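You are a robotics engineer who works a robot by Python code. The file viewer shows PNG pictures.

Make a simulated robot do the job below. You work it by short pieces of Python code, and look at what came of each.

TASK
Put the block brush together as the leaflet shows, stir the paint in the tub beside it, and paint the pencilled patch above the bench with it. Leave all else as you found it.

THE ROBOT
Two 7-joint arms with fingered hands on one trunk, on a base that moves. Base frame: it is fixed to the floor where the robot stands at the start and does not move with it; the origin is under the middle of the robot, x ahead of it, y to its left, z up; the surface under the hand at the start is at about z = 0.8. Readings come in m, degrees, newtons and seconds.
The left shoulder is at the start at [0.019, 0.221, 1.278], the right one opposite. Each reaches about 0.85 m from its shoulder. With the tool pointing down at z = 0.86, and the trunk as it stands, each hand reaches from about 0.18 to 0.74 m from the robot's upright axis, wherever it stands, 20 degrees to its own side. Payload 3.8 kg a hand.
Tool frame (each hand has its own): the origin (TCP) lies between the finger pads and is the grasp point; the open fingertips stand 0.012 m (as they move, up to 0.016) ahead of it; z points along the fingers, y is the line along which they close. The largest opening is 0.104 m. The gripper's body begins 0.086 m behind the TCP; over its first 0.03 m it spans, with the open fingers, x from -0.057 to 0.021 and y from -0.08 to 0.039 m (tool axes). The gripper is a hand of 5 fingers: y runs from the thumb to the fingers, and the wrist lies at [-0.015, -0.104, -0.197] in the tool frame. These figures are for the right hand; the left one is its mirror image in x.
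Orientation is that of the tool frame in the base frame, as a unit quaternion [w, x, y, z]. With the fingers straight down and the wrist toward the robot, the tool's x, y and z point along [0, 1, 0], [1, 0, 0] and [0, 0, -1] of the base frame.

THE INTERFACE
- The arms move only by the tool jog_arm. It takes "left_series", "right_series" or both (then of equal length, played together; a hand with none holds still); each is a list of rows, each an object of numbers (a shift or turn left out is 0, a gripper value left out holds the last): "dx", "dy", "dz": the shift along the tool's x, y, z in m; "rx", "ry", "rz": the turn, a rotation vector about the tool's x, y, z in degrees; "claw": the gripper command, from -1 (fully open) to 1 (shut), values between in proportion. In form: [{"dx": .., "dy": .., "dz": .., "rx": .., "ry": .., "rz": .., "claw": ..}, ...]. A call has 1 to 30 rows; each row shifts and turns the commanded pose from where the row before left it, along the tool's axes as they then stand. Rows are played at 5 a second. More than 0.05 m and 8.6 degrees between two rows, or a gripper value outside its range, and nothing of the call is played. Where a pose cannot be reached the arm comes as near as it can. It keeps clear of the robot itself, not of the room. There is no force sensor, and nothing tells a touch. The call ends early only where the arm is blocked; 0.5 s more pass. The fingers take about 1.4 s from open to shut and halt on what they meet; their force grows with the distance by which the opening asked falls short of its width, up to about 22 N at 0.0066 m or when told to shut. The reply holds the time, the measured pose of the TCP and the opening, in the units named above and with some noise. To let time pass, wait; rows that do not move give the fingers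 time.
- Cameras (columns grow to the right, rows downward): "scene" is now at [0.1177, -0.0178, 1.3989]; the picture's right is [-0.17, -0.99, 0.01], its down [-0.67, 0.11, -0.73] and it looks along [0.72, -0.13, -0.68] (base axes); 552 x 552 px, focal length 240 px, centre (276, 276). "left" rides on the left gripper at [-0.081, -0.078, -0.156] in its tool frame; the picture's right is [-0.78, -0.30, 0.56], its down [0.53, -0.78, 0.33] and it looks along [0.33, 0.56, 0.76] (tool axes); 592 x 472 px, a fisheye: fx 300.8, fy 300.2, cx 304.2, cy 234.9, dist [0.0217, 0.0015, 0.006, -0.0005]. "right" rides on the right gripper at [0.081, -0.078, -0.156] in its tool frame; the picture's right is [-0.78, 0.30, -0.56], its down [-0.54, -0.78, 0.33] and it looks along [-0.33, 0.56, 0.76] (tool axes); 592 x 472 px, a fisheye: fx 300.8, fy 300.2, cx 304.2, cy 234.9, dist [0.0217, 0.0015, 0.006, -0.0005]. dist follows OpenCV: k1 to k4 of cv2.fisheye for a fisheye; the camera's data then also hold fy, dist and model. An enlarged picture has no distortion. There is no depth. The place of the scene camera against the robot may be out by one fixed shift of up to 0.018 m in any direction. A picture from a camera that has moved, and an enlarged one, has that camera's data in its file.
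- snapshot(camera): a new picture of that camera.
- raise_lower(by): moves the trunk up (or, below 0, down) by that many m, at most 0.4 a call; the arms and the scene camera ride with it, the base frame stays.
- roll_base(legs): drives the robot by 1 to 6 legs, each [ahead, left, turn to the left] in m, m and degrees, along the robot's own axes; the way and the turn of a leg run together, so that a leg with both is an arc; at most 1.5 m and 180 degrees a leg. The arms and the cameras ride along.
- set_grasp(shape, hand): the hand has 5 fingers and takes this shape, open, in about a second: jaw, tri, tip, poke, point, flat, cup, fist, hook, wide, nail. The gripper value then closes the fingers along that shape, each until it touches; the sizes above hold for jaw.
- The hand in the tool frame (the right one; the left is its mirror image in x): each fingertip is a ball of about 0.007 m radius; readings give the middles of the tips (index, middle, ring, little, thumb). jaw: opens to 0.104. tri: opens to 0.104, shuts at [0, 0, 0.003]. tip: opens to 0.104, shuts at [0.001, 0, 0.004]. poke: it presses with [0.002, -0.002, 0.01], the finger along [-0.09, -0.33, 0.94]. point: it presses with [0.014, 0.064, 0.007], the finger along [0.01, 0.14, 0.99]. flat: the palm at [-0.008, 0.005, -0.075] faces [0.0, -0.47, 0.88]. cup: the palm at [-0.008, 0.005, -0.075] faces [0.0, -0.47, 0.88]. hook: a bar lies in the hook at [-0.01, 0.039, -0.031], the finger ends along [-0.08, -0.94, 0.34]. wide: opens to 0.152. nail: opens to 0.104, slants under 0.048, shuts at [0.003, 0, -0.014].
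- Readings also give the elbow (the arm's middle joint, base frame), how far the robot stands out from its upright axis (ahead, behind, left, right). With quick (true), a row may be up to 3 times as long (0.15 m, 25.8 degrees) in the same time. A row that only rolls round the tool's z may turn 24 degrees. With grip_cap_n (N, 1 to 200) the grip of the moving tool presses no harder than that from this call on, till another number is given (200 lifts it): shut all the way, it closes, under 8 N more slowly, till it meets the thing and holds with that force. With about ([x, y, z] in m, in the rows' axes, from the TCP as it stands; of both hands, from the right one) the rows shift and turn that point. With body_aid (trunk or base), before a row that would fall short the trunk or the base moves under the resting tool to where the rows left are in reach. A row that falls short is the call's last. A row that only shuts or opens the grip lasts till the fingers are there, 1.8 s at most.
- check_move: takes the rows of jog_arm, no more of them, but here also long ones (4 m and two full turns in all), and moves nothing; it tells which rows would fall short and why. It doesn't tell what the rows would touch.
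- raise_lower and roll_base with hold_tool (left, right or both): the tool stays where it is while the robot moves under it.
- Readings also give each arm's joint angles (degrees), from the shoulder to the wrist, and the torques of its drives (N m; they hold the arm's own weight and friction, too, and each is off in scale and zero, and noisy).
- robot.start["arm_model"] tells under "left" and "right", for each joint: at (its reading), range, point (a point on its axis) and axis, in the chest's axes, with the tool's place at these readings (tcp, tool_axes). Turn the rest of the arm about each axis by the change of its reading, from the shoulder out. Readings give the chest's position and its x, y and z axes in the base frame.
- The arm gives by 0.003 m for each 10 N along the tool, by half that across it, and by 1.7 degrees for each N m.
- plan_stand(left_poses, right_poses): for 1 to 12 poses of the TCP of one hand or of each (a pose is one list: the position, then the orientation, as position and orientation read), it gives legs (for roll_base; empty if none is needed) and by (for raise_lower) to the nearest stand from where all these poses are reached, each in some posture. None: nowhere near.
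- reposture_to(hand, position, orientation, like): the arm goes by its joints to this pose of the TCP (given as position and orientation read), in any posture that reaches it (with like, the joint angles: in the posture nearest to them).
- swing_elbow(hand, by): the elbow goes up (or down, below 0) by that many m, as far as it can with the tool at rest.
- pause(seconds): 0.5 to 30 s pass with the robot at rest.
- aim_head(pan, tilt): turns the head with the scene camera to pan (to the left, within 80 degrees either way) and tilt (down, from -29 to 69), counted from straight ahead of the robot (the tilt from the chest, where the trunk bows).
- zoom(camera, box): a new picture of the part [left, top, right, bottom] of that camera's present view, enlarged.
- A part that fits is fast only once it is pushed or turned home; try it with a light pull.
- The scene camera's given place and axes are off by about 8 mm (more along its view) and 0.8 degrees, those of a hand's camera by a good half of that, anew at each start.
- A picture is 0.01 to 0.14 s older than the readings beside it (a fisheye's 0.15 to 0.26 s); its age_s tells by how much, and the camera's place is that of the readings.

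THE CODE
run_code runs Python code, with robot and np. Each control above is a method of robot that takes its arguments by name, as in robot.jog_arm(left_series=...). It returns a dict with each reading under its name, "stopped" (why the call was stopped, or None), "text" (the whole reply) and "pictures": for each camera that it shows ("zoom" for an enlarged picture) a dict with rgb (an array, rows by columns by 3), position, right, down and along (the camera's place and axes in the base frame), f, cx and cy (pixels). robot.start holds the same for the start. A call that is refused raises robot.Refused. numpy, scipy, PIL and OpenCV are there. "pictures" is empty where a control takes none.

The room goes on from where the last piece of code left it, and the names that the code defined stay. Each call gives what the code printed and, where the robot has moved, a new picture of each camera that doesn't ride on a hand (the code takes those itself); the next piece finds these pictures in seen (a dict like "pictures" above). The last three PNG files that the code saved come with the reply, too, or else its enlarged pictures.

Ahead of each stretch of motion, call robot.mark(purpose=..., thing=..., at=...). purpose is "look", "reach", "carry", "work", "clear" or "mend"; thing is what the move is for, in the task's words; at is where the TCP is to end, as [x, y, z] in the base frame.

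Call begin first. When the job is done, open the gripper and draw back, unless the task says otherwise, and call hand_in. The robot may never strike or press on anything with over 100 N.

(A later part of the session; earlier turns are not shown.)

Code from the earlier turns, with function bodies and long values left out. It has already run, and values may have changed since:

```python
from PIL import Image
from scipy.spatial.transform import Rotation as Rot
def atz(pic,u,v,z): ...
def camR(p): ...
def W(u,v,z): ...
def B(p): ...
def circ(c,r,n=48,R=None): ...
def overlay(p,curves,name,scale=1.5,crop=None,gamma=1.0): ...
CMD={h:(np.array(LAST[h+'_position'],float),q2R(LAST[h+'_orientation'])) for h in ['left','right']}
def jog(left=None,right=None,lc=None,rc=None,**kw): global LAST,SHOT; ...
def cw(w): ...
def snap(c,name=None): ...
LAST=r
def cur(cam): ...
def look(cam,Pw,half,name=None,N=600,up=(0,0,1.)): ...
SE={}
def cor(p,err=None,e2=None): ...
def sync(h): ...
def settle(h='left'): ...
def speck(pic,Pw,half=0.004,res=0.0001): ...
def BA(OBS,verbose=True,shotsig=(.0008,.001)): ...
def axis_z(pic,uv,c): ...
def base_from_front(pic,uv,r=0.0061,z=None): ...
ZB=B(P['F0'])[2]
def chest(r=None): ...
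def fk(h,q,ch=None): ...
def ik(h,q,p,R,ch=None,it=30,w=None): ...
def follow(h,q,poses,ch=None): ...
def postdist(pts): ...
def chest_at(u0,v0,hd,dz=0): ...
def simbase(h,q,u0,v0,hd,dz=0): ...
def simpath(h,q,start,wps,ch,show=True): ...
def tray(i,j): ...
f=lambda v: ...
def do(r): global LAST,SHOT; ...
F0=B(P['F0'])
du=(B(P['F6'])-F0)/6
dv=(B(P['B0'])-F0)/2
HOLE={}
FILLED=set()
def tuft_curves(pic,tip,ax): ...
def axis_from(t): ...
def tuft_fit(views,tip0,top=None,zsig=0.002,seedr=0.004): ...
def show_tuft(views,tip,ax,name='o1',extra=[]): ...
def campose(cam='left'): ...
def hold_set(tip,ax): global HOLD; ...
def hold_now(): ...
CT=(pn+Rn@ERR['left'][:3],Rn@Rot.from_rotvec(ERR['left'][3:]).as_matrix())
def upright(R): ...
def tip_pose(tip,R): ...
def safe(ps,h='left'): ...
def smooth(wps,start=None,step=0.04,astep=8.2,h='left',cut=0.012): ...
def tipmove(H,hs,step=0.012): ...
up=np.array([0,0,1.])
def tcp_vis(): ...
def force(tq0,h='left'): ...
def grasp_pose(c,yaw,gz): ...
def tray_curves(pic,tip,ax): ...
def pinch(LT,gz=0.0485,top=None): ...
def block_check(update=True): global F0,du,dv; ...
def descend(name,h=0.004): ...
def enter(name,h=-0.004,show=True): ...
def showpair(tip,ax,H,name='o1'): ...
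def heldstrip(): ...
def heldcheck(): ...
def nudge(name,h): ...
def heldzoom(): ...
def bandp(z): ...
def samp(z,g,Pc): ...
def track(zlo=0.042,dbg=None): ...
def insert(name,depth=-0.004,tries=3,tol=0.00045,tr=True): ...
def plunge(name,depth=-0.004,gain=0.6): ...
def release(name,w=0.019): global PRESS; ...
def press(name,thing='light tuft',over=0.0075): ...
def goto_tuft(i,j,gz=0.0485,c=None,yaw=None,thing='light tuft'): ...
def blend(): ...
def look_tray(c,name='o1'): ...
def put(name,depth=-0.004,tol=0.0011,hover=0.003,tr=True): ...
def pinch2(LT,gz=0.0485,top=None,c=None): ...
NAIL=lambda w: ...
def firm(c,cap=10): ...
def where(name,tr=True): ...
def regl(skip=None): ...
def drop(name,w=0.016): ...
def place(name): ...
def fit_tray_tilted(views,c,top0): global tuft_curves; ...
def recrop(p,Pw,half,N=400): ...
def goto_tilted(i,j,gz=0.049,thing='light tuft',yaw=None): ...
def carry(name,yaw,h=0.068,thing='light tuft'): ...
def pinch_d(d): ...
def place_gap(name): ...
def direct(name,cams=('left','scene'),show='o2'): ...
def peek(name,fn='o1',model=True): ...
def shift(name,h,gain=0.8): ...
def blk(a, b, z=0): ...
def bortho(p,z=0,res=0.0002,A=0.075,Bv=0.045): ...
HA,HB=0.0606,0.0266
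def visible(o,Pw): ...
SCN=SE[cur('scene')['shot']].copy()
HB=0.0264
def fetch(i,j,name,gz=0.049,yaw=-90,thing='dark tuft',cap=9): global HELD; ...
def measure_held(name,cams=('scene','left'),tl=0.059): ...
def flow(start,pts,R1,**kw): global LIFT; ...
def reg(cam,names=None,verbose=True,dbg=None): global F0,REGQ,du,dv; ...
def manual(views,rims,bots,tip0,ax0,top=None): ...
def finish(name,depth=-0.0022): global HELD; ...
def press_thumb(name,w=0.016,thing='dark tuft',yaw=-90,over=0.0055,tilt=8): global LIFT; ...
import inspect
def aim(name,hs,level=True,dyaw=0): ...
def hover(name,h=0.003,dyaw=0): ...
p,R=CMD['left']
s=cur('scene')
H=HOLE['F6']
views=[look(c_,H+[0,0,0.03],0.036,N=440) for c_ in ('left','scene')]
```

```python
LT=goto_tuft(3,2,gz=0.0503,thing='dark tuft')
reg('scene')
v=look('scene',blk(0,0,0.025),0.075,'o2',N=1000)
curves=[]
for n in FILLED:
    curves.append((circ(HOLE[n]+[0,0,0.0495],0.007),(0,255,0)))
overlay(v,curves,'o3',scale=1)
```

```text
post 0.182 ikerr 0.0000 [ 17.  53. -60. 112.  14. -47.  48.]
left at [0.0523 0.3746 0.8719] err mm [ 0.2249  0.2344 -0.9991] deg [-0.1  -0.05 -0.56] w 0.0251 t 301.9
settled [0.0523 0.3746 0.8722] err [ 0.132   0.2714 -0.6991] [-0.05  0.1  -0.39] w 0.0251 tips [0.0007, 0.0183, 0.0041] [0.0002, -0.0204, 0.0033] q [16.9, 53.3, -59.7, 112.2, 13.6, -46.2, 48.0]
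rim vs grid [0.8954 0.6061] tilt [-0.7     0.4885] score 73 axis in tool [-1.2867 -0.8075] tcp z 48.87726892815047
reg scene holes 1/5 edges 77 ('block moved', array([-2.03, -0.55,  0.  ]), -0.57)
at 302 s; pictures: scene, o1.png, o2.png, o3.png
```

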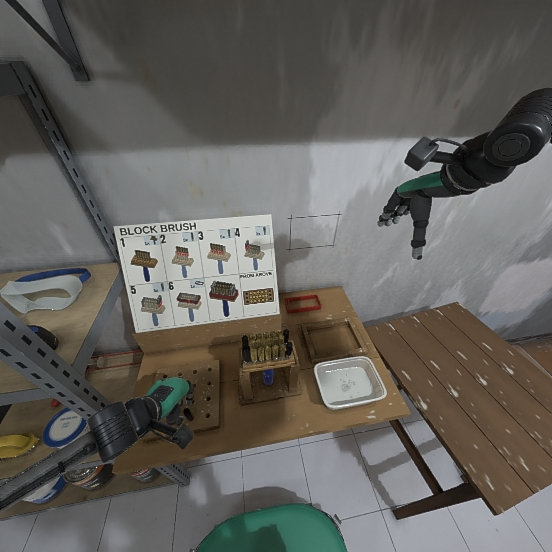

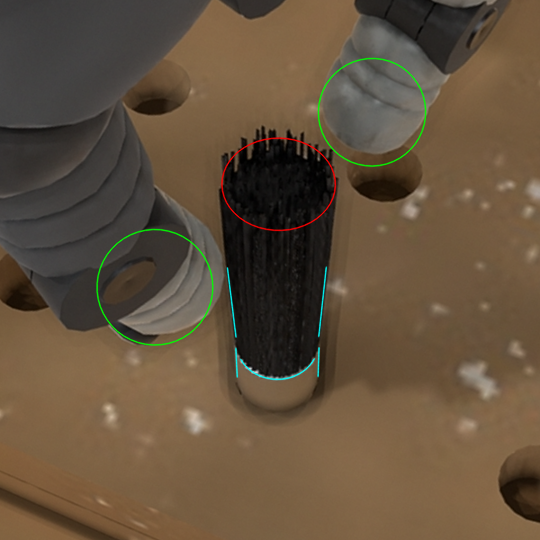

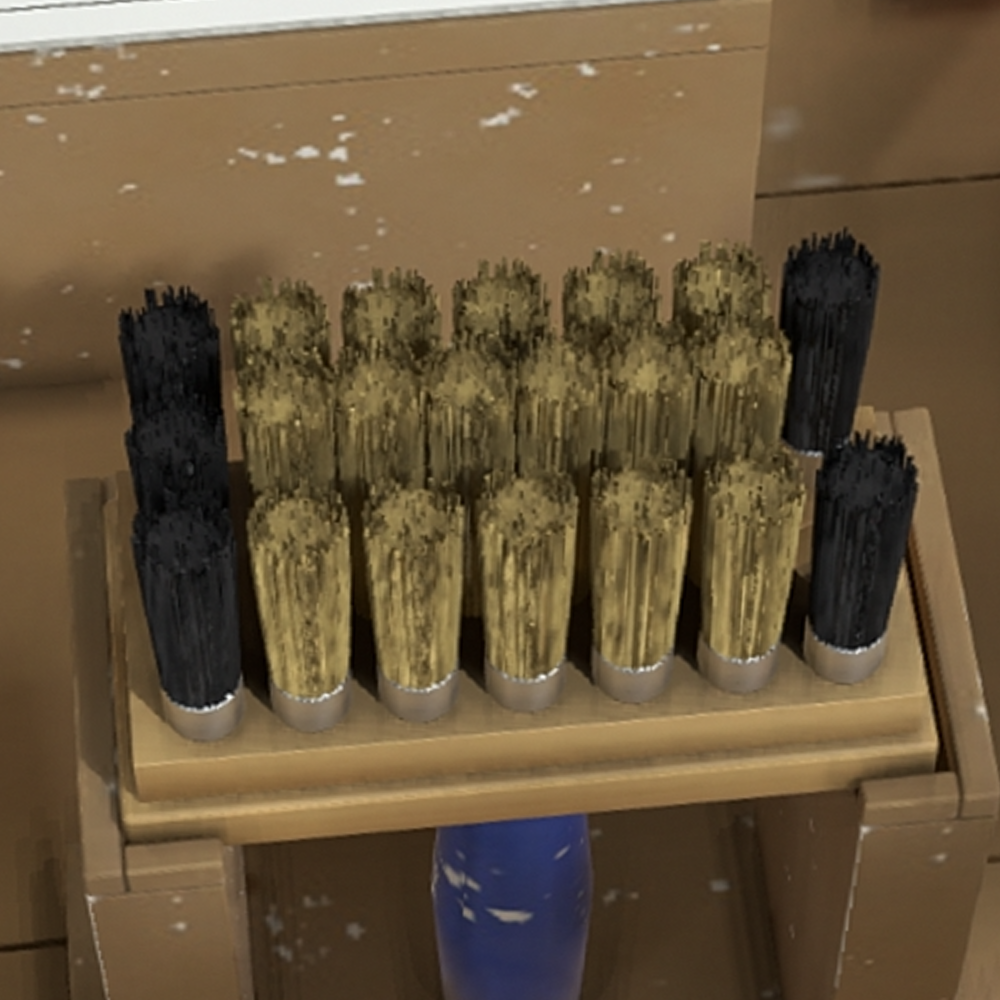

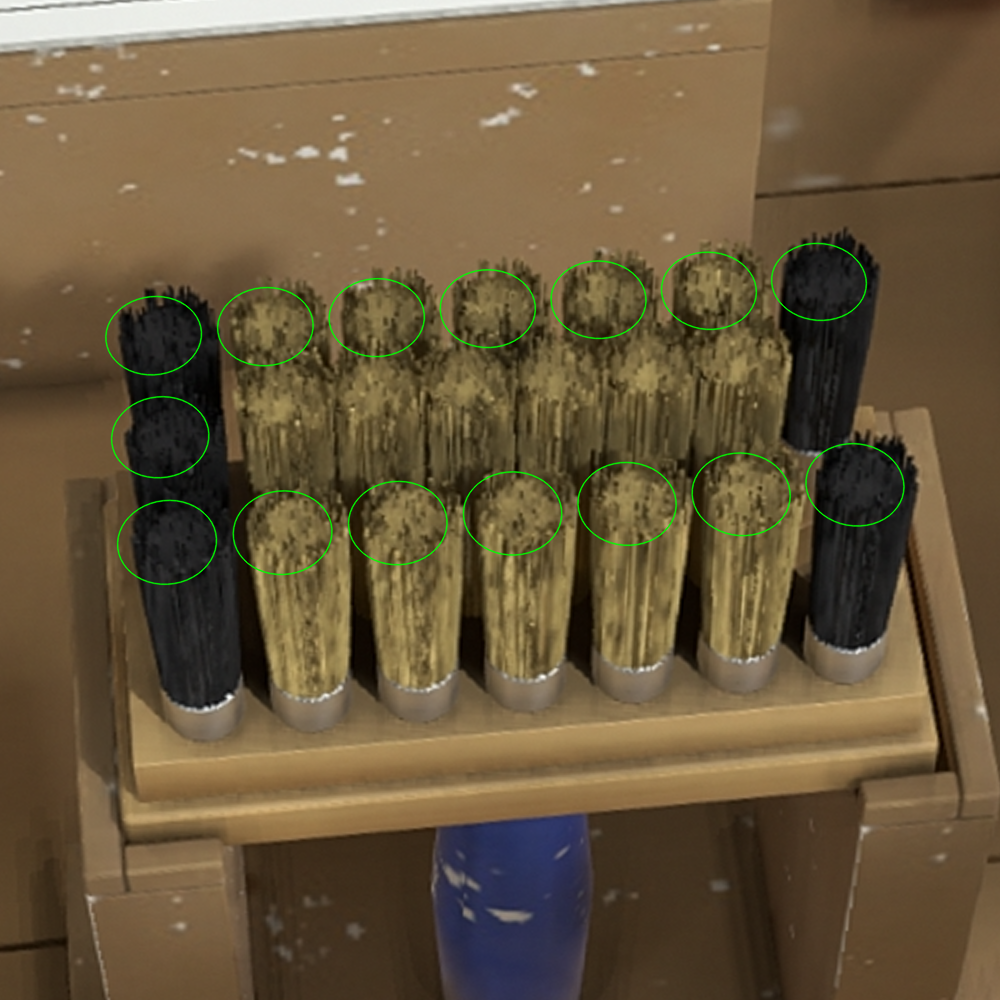

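```python
def blockcurves():
    cs=[(blk(np.array([-HA,HA,HA,-HA,-HA]),np.array([-HB,-HB,HB,HB,-HB]),0),(255,0,0))]
    for n in HOLE:
        if n[0]=='F' or n in('M7','B6'):
            cs.append((circ(HOLE[n],0.0061),(0,255,255))); 
            if n in FILLED: cs.append((circ(HOLE[n]+[0,0,0.0495],0.007),(0,255,0)))
    return cs
overlay(v,blockcurves(),'o3',scale=1); print({n:B(HOLE[n]).round(4) for n in ('F0','F6','M7','B6')},HA,HB, SE[cur('scene')['shot']], SCN)
```

```text
{'F0': array([0.2076, 0.417 , 0.9685]), 'F6': array([0.306 , 0.4173, 0.9685]), 'M7': array([0.3059, 0.4352, 0.9685]), 'B6': array([0.3059, 0.4531, 0.9685])} 0.0606 0.0264 [ 0.002   0.0015 -0.0004 -0.0006  0.0006 -0.0001] [ 0.002   0.0015 -0.0004 -0.0006  0.0006 -0.0001]
at 302 s; pictures: o3.png
```

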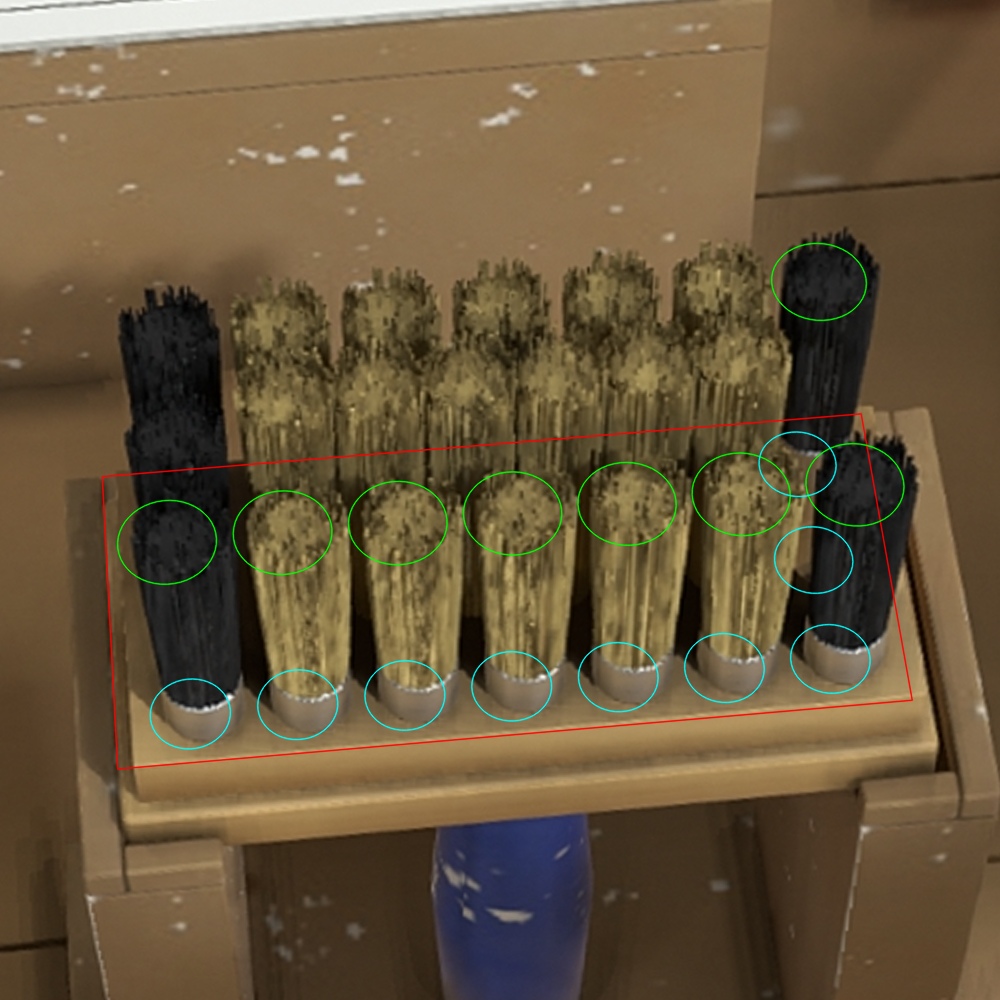

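```python
def setblock(corners):  # FL,FR,BR,BL (None for unseen)
    global F0,du,dv
    mod=blk(np.array([-HA,HA,HA,-HA]),np.array([-HB,-HB,HB,HB]),0)
    k=[i for i,c in enumerate(corners) if c is not None]; A=mod[k]; Bm=np.array([corners[i] for i in k])
    a=A-A.mean(0); b=Bm-Bm.mean(0)
    th=np.arctan2((a[:,0]*b[:,1]-a[:,1]*b[:,0]).sum(),(a[:,:2]*b[:,:2]).sum()); Rz=Rot.from_rotvec([0,0,th]).as_matrix()
    print('block shift',B(Bm.mean(0)-A.mean(0))*1e3,'yaw',np.degrees(th),'res',(np.array([B(x) for x in a@Rz.T-b])*1e3).round(2))
    for n in HOLE: HOLE[n]=Rz@(HOLE[n]-A.mean(0))+Bm.mean(0)
    F0=B(HOLE['F0']); du=B(HOLE['F1']-HOLE['F0']); dv=B(HOLE['M0']-HOLE['F0'])
q=cor(v)
setblock([atz(q,*x,ZB) for x in [(134,766),(926,695),(873,410),(117,470)]])
overlay(v,blockcurves(),'o3',scale=1); print({n:B(HOLE[n]).round(4) for n in ('F0','F6','M7','B6')})
```

```text
block shift [2.3361 0.5473 0.    ] yaw 0.018781081509874353 res [[-0.2   0.33  0.  ]
 [ 0.05 -0.05  0.  ]
 [ 0.27  0.11  0.  ]
 [-0.12 -0.39  0.  ]]
{'F0': array([0.21  , 0.4176, 0.9685]), 'F6': array([0.3084, 0.4178, 0.9685]), 'M7': array([0.3083, 0.4357, 0.9685]), 'B6': array([0.3082, 0.4537, 0.9685])}
at 302 s; pictures: o3.png
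```

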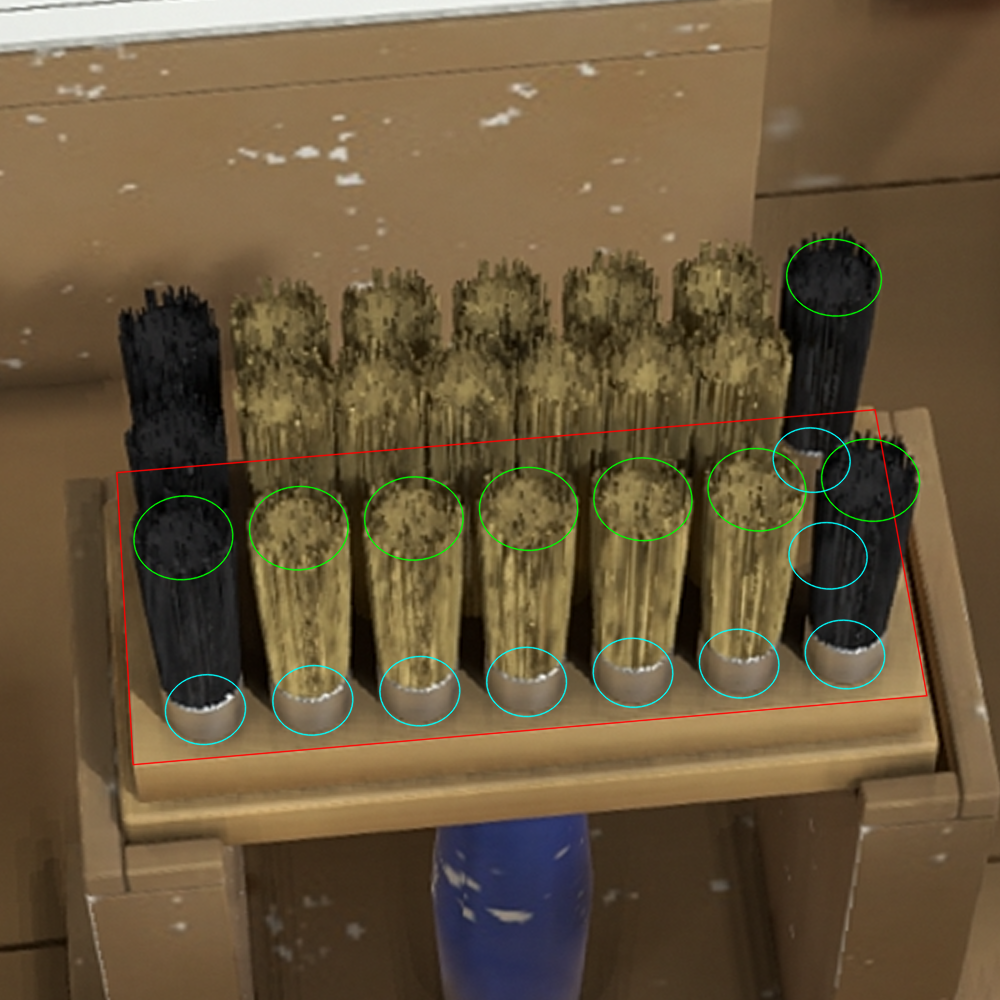

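```python
_reg=reg
def reg(cam,names=None,verbose=True,dbg=None):
    if cam=='scene': SE[cur('scene')['shot']]=SCN.copy(); return
    return _reg(cam,names,verbose,dbg)
gz=0.0503
ok=pinch2(LT,gz)
if ok and firm(None,9):
    carry('M7',-3,thing='dark tuft')
    tip=np.array([-0.001,-0.002,gz+0.0105]); HOLD.update(tip_c=CT[1].T@(tip-CT[0]),ax_c=CT[1].T@np.array([0,0.03,-1.])); HELD=True
    measure_held('M7',tl=gz+0.0105)
    v=look('left',blk(0.045,0,0.01),0.045,N=800); overlay(v,blockcurves(),'o3',scale=1)
```

```text
corr [ 0.4439 -0.1997  1.4227]
left at [0.051  0.3739 0.8722] err mm [-1.5548 -0.2184 -2.1218] deg [-0.15  0.06 -0.39] w 0.0117 t 304.0
gap 0.0238 [-0.0014  0.0108  0.0037] [ 0.0003 -0.013   0.0036]
left at [0.051  0.3739 0.8722] err mm [-1.5548 -0.2184 -2.1218] deg [-0.    0.   -0.39] w 0.0112 t 304.6
gap 0.0228
post 0.177 ikerr 0.0000 [ 50.   3. -65.  99.  12. -99.  65.]
left at [0.3076 0.4358 1.0948] err mm [-0.4541 -2.8533 -2.2349] deg [-0.03  0.56 -0.29] w 0.0105 t 307.6
settled [0.3078 0.4357 1.0947] err [-0.2683 -2.9272 -2.3349] [-0.06  0.4  -0.29] w 0.0105 tips [-0.0014, 0.0108, 0.0037] [-0.001, -0.012, 0.0028] q [50.4, 4.0, -66.0, 100.3, 12.5, -99.4, 65.2]
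reg left holes 3/39 edges 83 ('shift', array([-3.99,  4.2 ,  0.01]))
held: tip in tool [-0.2229  0.2519 61.502 ] tilt [-0.5391 -0.4387]
score 138 tip-hole [-4.1558  7.1982 65.47  ] tilt [ 0.9425 -2.8033]
at 308 s; pictures: scene, o2.png, o3.png
```

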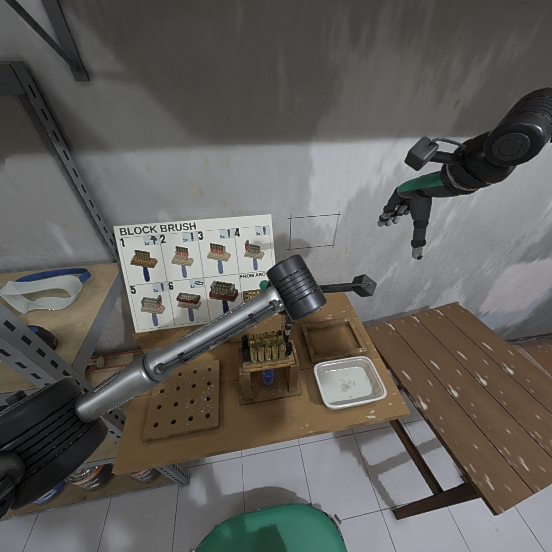

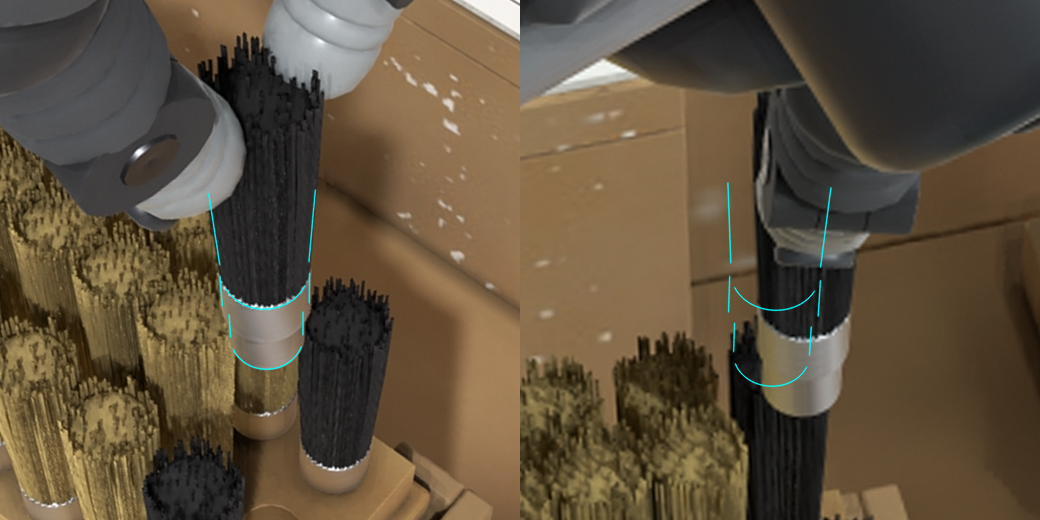

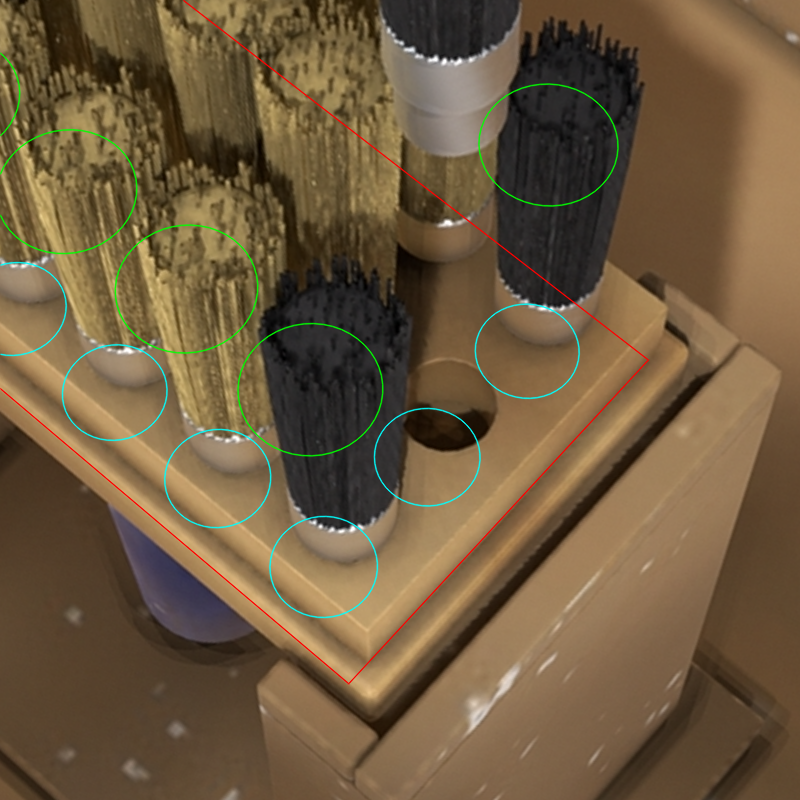

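```python
src=inspect.getsource(_reg).replace('def reg(','def _reg2(').replace("np.arange(-4.9,5,0.7)","np.arange(-3.0,3.1,0.5)").replace("np.tanh(d/0.2),0.2*","2.5*np.tanh(d/0.2),0.2*")
exec(src)
def reg(cam,names=None,verbose=True,dbg=None):
    if cam=='scene': SE[cur('scene')['shot']]=SCN.copy(); return
    return _reg2(cam,names,verbose,dbg)
measure_held('M7',tl=gz+0.0105)
v=look('left',blk(0.045,0,0.01),0.045,N=800); overlay(v,blockcurves(),'o3',scale=1)
```

```text
reg left holes 36/39 edges 16 ('shift', array([-1.74, -1.7 , -0.83]))
held: tip in tool [-0.5711 -0.0721 60.2706] tilt [-0.4127 -0.2826]
score 195 tip-hole [-1.5158  0.6601 65.7197] tilt [ 0.8014 -2.5864]
at 308 s; pictures: o2.png, o3.png
```

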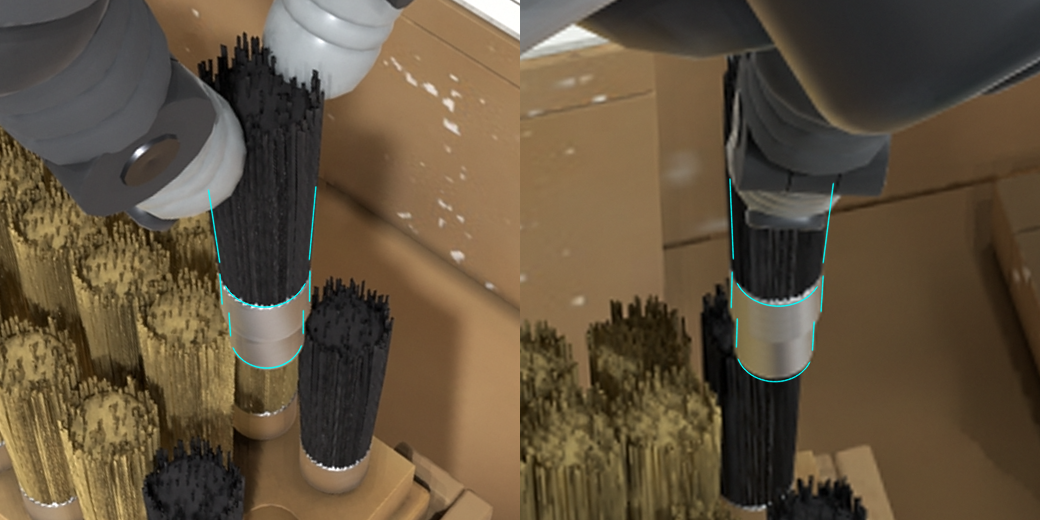

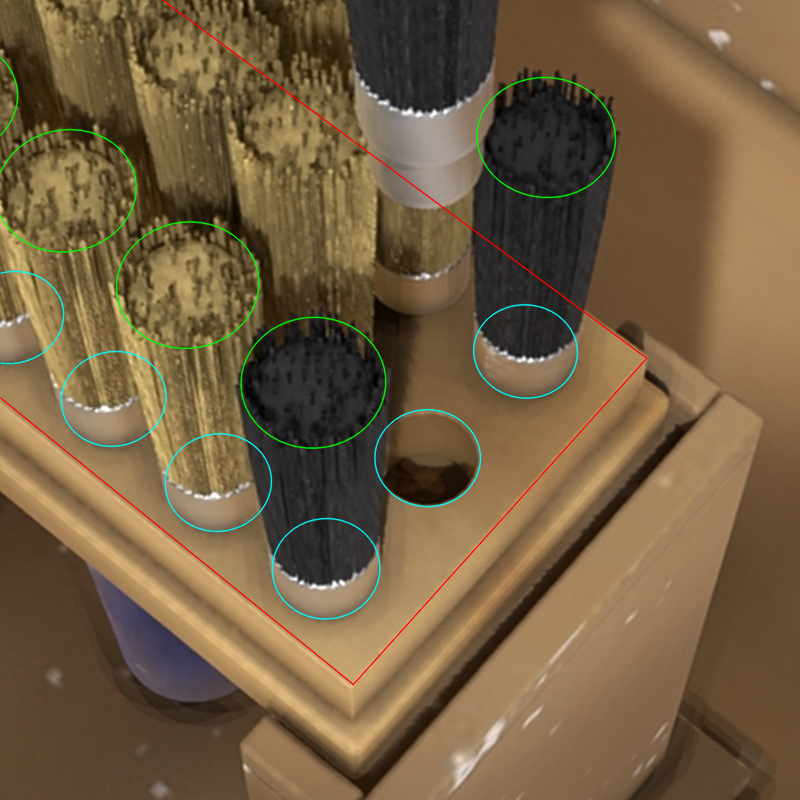

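```python
aim('M7',[0.060,0.040,0.016,0.004]); d=where('M7')
def peekL(name,fn='o1',half=0.014,model=True):
    H=HOLE[name]; v=look('left',H+[0,0,0.006],half,N=560); tip,ax=hold_now()
    a=overlay(v,[(circ(H,0.0057),(255,0,0))]+([x for x,k in tuft_curves(v,tip,ax)] if model else []),None,scale=1)
    Image.fromarray(np.concatenate([a,v['rgb']],1)).save(fn+'.png'); return v
v=peekL('M7')
SE[cur('scene')['shot']]=SCN.copy()
views=[look(c_,HOLE['M7']+[0,0,0.035],0.04,N=520) for c_ in ('left','scene')]; tip,ax=hold_now(); show_tuft(views,tip,ax,'o2')
```

```text
post 0.211 ikerr 0.0000 [ 46.   5. -68.  95.  12. -91.  66.]
left at [0.3089 0.4374 1.0326] err mm [ 0.1696 -3.2768 -2.7494] deg [ 0.06  0.16 -0.32] w 0.0106 t 309.3
settled [0.3094 0.4374 1.0332] err [ 0.6152 -3.2387 -2.1494] [ 0.06  0.16 -0.32] w 0.0106 tips [-0.0014, 0.0108, 0.0037] [-0.0009, -0.0119, 0.0028] q [45.4, 5.0, -67.7, 95.1, 10.9, -91.5, 66.0]
reg left holes 11/18 edges 15 ('shift', array([-1.58, -0.37, -1.16]))
track [-0.53  0.14  0.04 -0.29 -0.24 -2.51] ncc [0.87 0.77] tip moved (tool) [-0.75  0.42  0.04]
tip-hole [1.24 1.05 2.37] tilt [-0.52 -0.23]
at 310 s; pictures: scene, o1.png, o2.png
```

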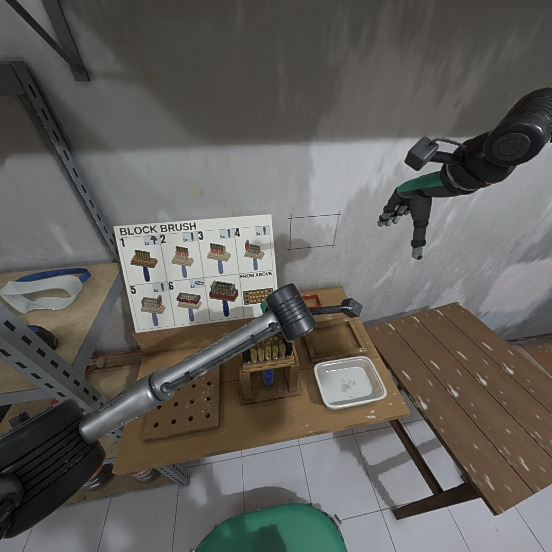

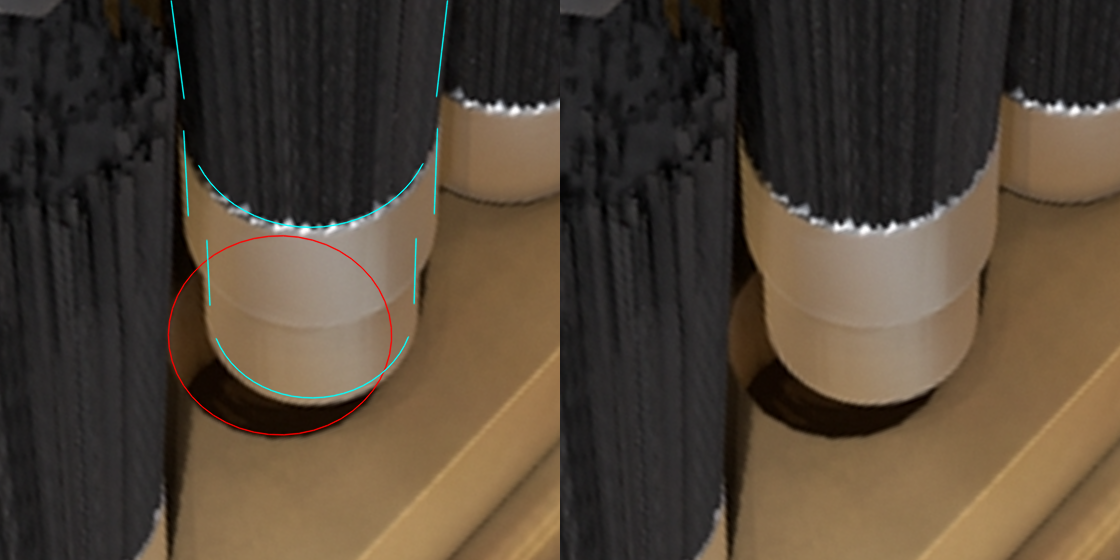

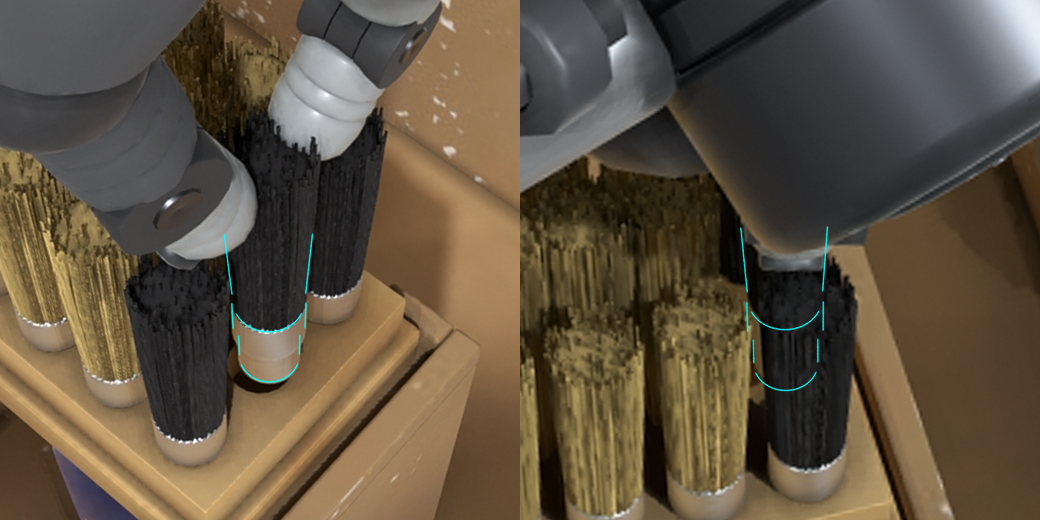

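```python
d=shift('M7',0.0015,0.85); v=peekL('M7')
```

```text
left at [0.3089 0.4373 1.0324] err mm [ 1.1907 -2.4806 -2.0752] deg [ 0.06  0.16 -0.32] w 0.0106 t 310.5
settled [0.3091 0.4373 1.0321] err [ 1.4135 -2.4616 -2.3752] [-0.1   0.19 -0.16] w 0.0106 tips [-0.0014, 0.0108, 0.0037] [-0.0009, -0.0119, 0.0028] q [45.3, 5.2, -67.7, 95.3, 10.8, -91.4, 66.0]
reg left holes 11/18 edges 13 ('shift', array([-1.35, -0.4 , -1.13]))
track [-0.54  0.12  0.04 -0.19 -0.33 -2.59] ncc [0.87 0.76] tip moved (tool) [-0.85  0.3   0.04]
tip-hole [1.07 0.45 2.56] tilt [-0.64 -0.13]
at 311 s; pictures: scene, o1.png
```

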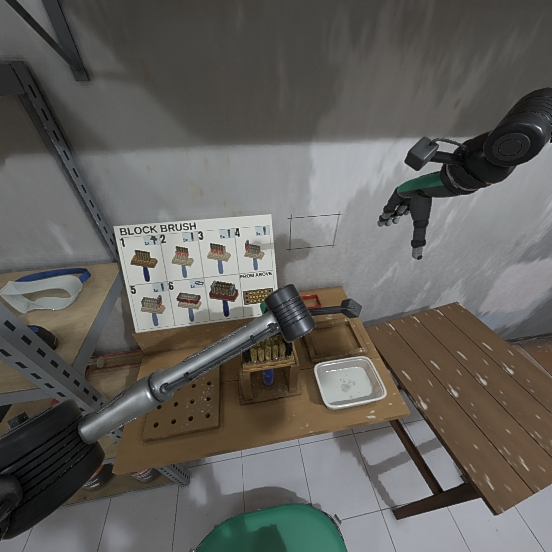

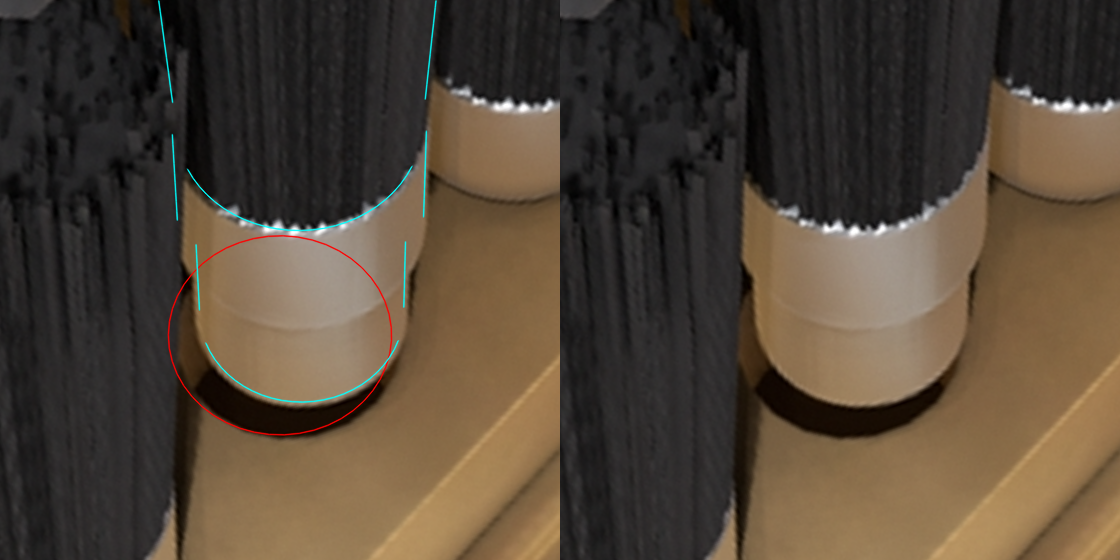

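```python
d=shift('M7',0.0008,1.0); v=peekL('M7')
```

```text
left at [0.3058 0.4376 1.03  ] err mm [-0.8588 -1.7608 -2.7175] deg [-0.    0.25 -0.22] w 0.0087 t 311.5
settled [0.3057 0.4375 1.03  ] err [-0.8958 -1.8537 -2.7175] [-0.    0.25 -0.32] w 0.0087 tips [-0.0014, 0.0108, 0.0037] [-0.0009, -0.0119, 0.0028] q [45.1, 5.5, -67.8, 95.5, 10.7, -91.4, 66.0]
reg left holes 12/15 edges 16 ('shift', array([-1.65, -1.44, -1.29]))
track [-0.54  0.03  0.13 -3.45  0.09 -1.89] ncc [0.73 0.77] tip moved (tool) [-0.38  3.47  0.01]
tip-hole [-0.84  2.75  0.74] tilt [-0.22 -3.52]
at 312 s; pictures: scene, o1.png
```

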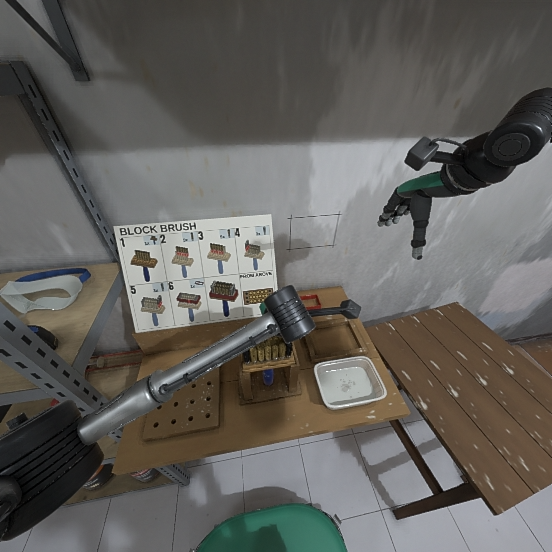

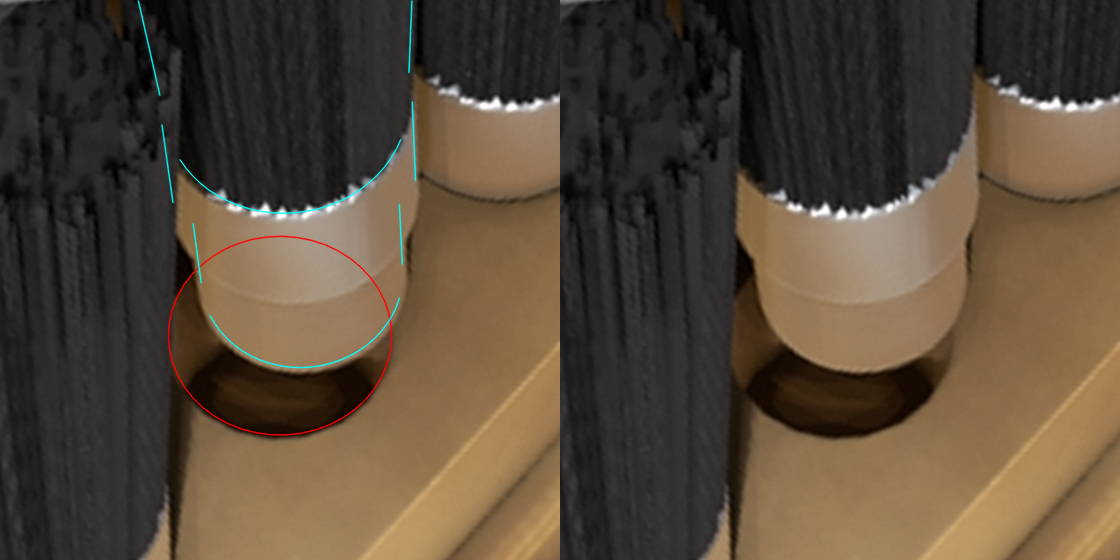

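```python
SE[cur('scene')['shot']]=SCN.copy()
views=[look(c_,HOLE['M7']+[0,0,0.04],0.035,N=640) for c_ in ('left','scene')]; tip,ax=hold_now(); show_tuft(views,tip,ax,'o2')
o,Rc=campose(); Rv=Rc@CT[1].T; tv=tcp_vis(); ft=np.array(LAST['left_fingertips'])
print('tcp',B(tv-HOLE['M7'])*1e3); 
for k in range(5): print(k,(B(tv+Rv@ft[k]-HOLE['M7'])*1e3).round(1))
print(np.degrees(B(Rv[:,2])), LAST['left_joint torques'])
snap('right','o3')
```

```text
tcp [-2.5893 -0.1984 61.028 ]
0 [-0.5 10.5 57.3]
1 [-11.1  -1.2 120.2]
2 [-28.4  -2.6 126.1]
3 [-40.7  -2.8 131.5]
4 [ -2.4 -12.1  58.3]
[  0.5802  -0.3614 -57.2917] [14.74, -4.54, 6.4, 5.45, -0.67, 0.32, -0.26]
at 312 s; pictures: o2.png, o3.png
```

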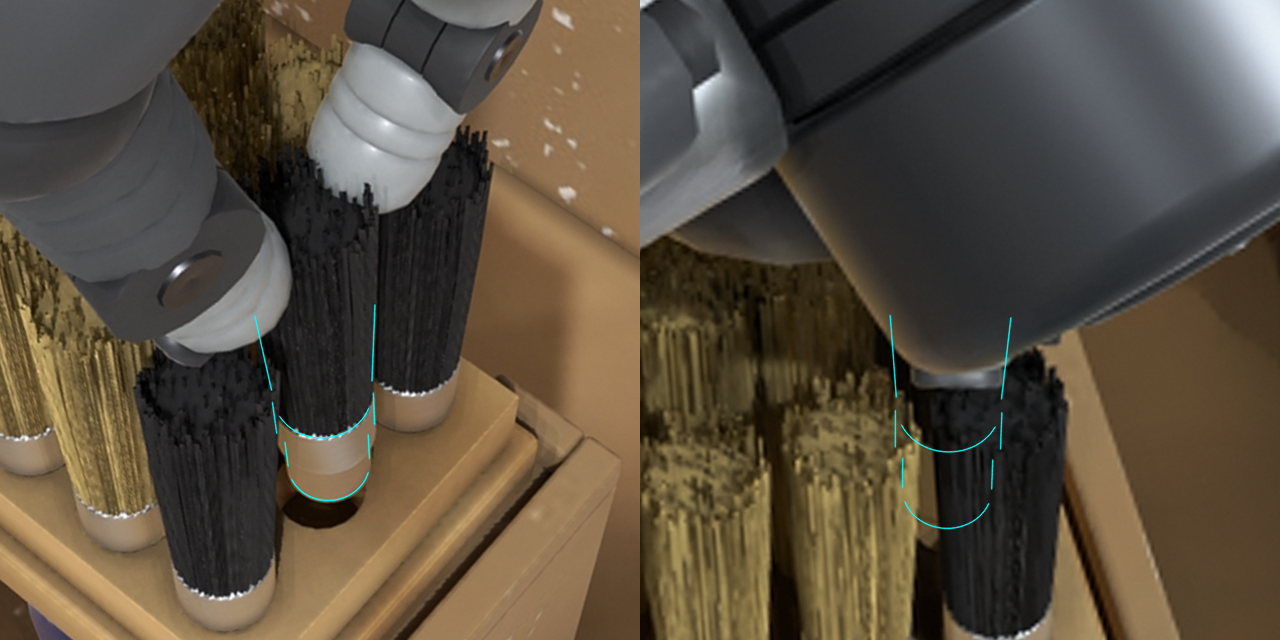

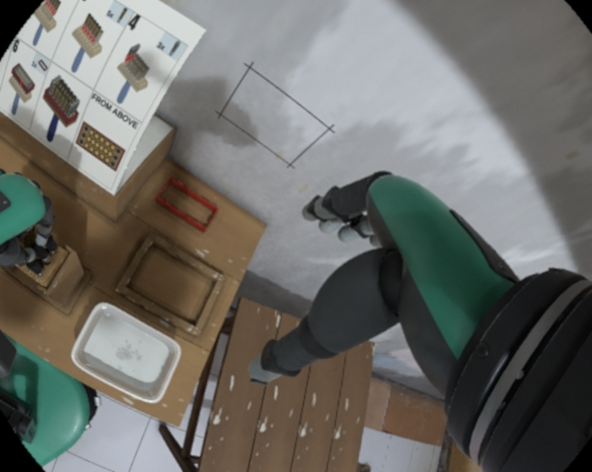

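```python
d=shift('M7',0.0013,0.8); v=peekL('M7')
```

```text
left at [0.3077 0.4345 1.0315] err mm [ 0.3532 -2.6738 -1.774 ] deg [-0.    0.25 -0.32] w 0.0087 t 312.5
settled [0.3076 0.4345 1.0314] err [ 0.2603 -2.6368 -1.874 ] [-0.    0.25 -0.32] w 0.0087 tips [-0.0014, 0.0108, 0.0037] [-0.0004, -0.0118, 0.0032] q [45.0, 5.4, -67.8, 95.8, 10.6, -91.7, 66.2]
reg left holes 17/19 edges 16 ('shift', array([-0.11, -0.07, -1.37]))
track [-0.46  0.07  0.17 -3.68  0.2  -1.6 ] ncc [0.73 0.75] tip moved (tool) [-0.2   3.73  0.03]
tip-hole [-0.57  1.36  0.19] tilt [-0.23 -3.68]
at 313 s; pictures: scene, o1.png
```

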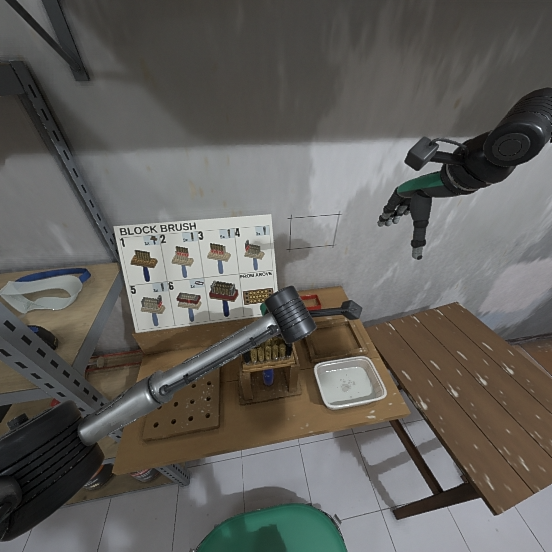

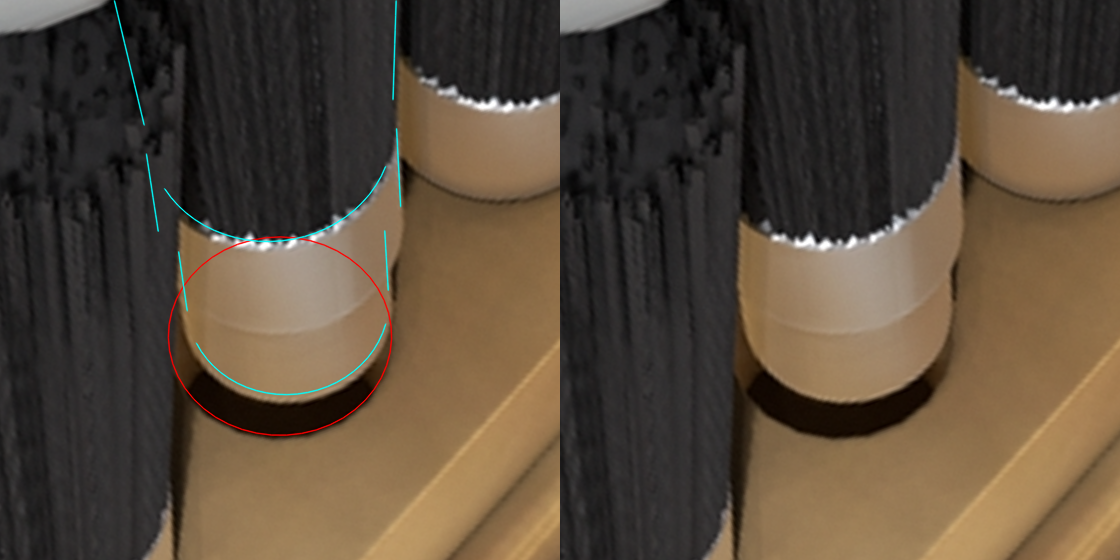

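```python
p,R=CMD['left']; jog(left=[(p+W(0.0003,-0.0008,-0.0007),R)]); settle(); d=where('M7'); v=peekL('M7')
```

```text
left at [0.3068 0.4334 1.0307] err mm [-0.799  -2.9339 -1.874 ] deg [ 0.16  0.22 -0.32] w 0.0087 t 313.6
settled [0.3068 0.4333 1.0307] err [-0.8359 -3.0268 -1.874 ] [-0.    0.25 -0.32] w 0.0087 tips [-0.0014, 0.0108, 0.0037] [-0.0004, -0.0118, 0.0032] q [44.9, 5.4, -67.9, 96.0, 10.5, -91.7, 66.3]
reg left holes 10/12 edges 17 ('shift', array([-1.76, -1.07, -1.08]))
track [-0.48  0.12  0.16 -3.54  0.13 -1.63] ncc [0.71 0.76] tip moved (tool) [-0.29  3.64  0.03]
tip-hole [-0.36  0.08  0.06] tilt [-0.33 -3.62]
at 314 s; pictures: scene, o1.png
```

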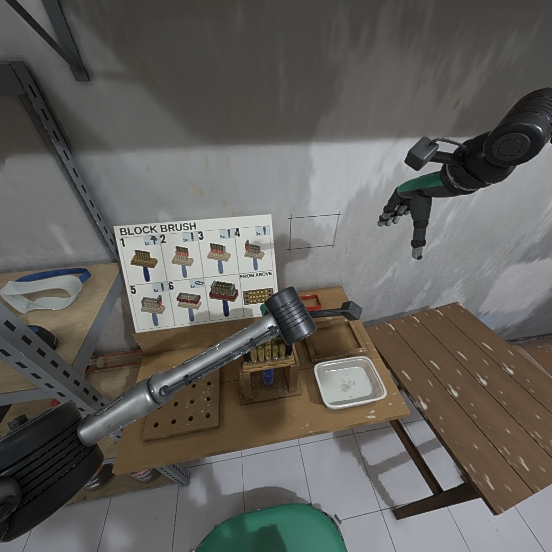

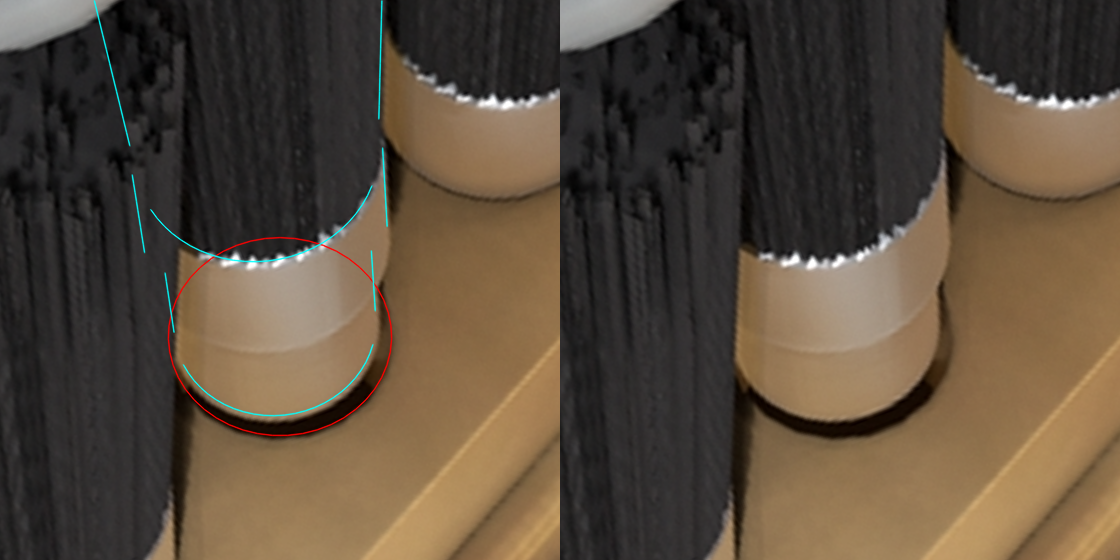

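```python
jog(left=[CMD['left']],lc=[cw(0.016)]); settle(); HELD=False
s=cur('left'); SE[s['shot']]=np.r_[camR(s).T@W(-0.001,-0.0007,-0.001),0,0,0]; SE[cur('scene')['shot']]=SCN.copy(); H=HOLE['M7']
views=[look(c_,H+[0,0,0.03],0.036,N=560) for c_ in ('left','scene')]
show_tuft(views,H-[0,0,0.0103],up,extra=[(circ(H+[0,0,0.0495],0.007),(0,255,0))])
```

```text
left at [0.3069 0.4335 1.0305] err mm [-0.6691 -2.8779 -2.074 ] deg [-0.    0.25 -0.32] w 0.0189 t 315.4
settled [0.3069 0.4332 1.0305] err [-0.6501 -3.1007 -2.074 ] [-0.    0.25 -0.32] w 0.019 tips [-0.0015, 0.0141, 0.0023] [-0.0015, -0.0155, 0.0031] q [44.9, 5.4, -67.9, 95.9, 10.5, -91.7, 66.3]
at 316 s; pictures: scene, o1.png
```

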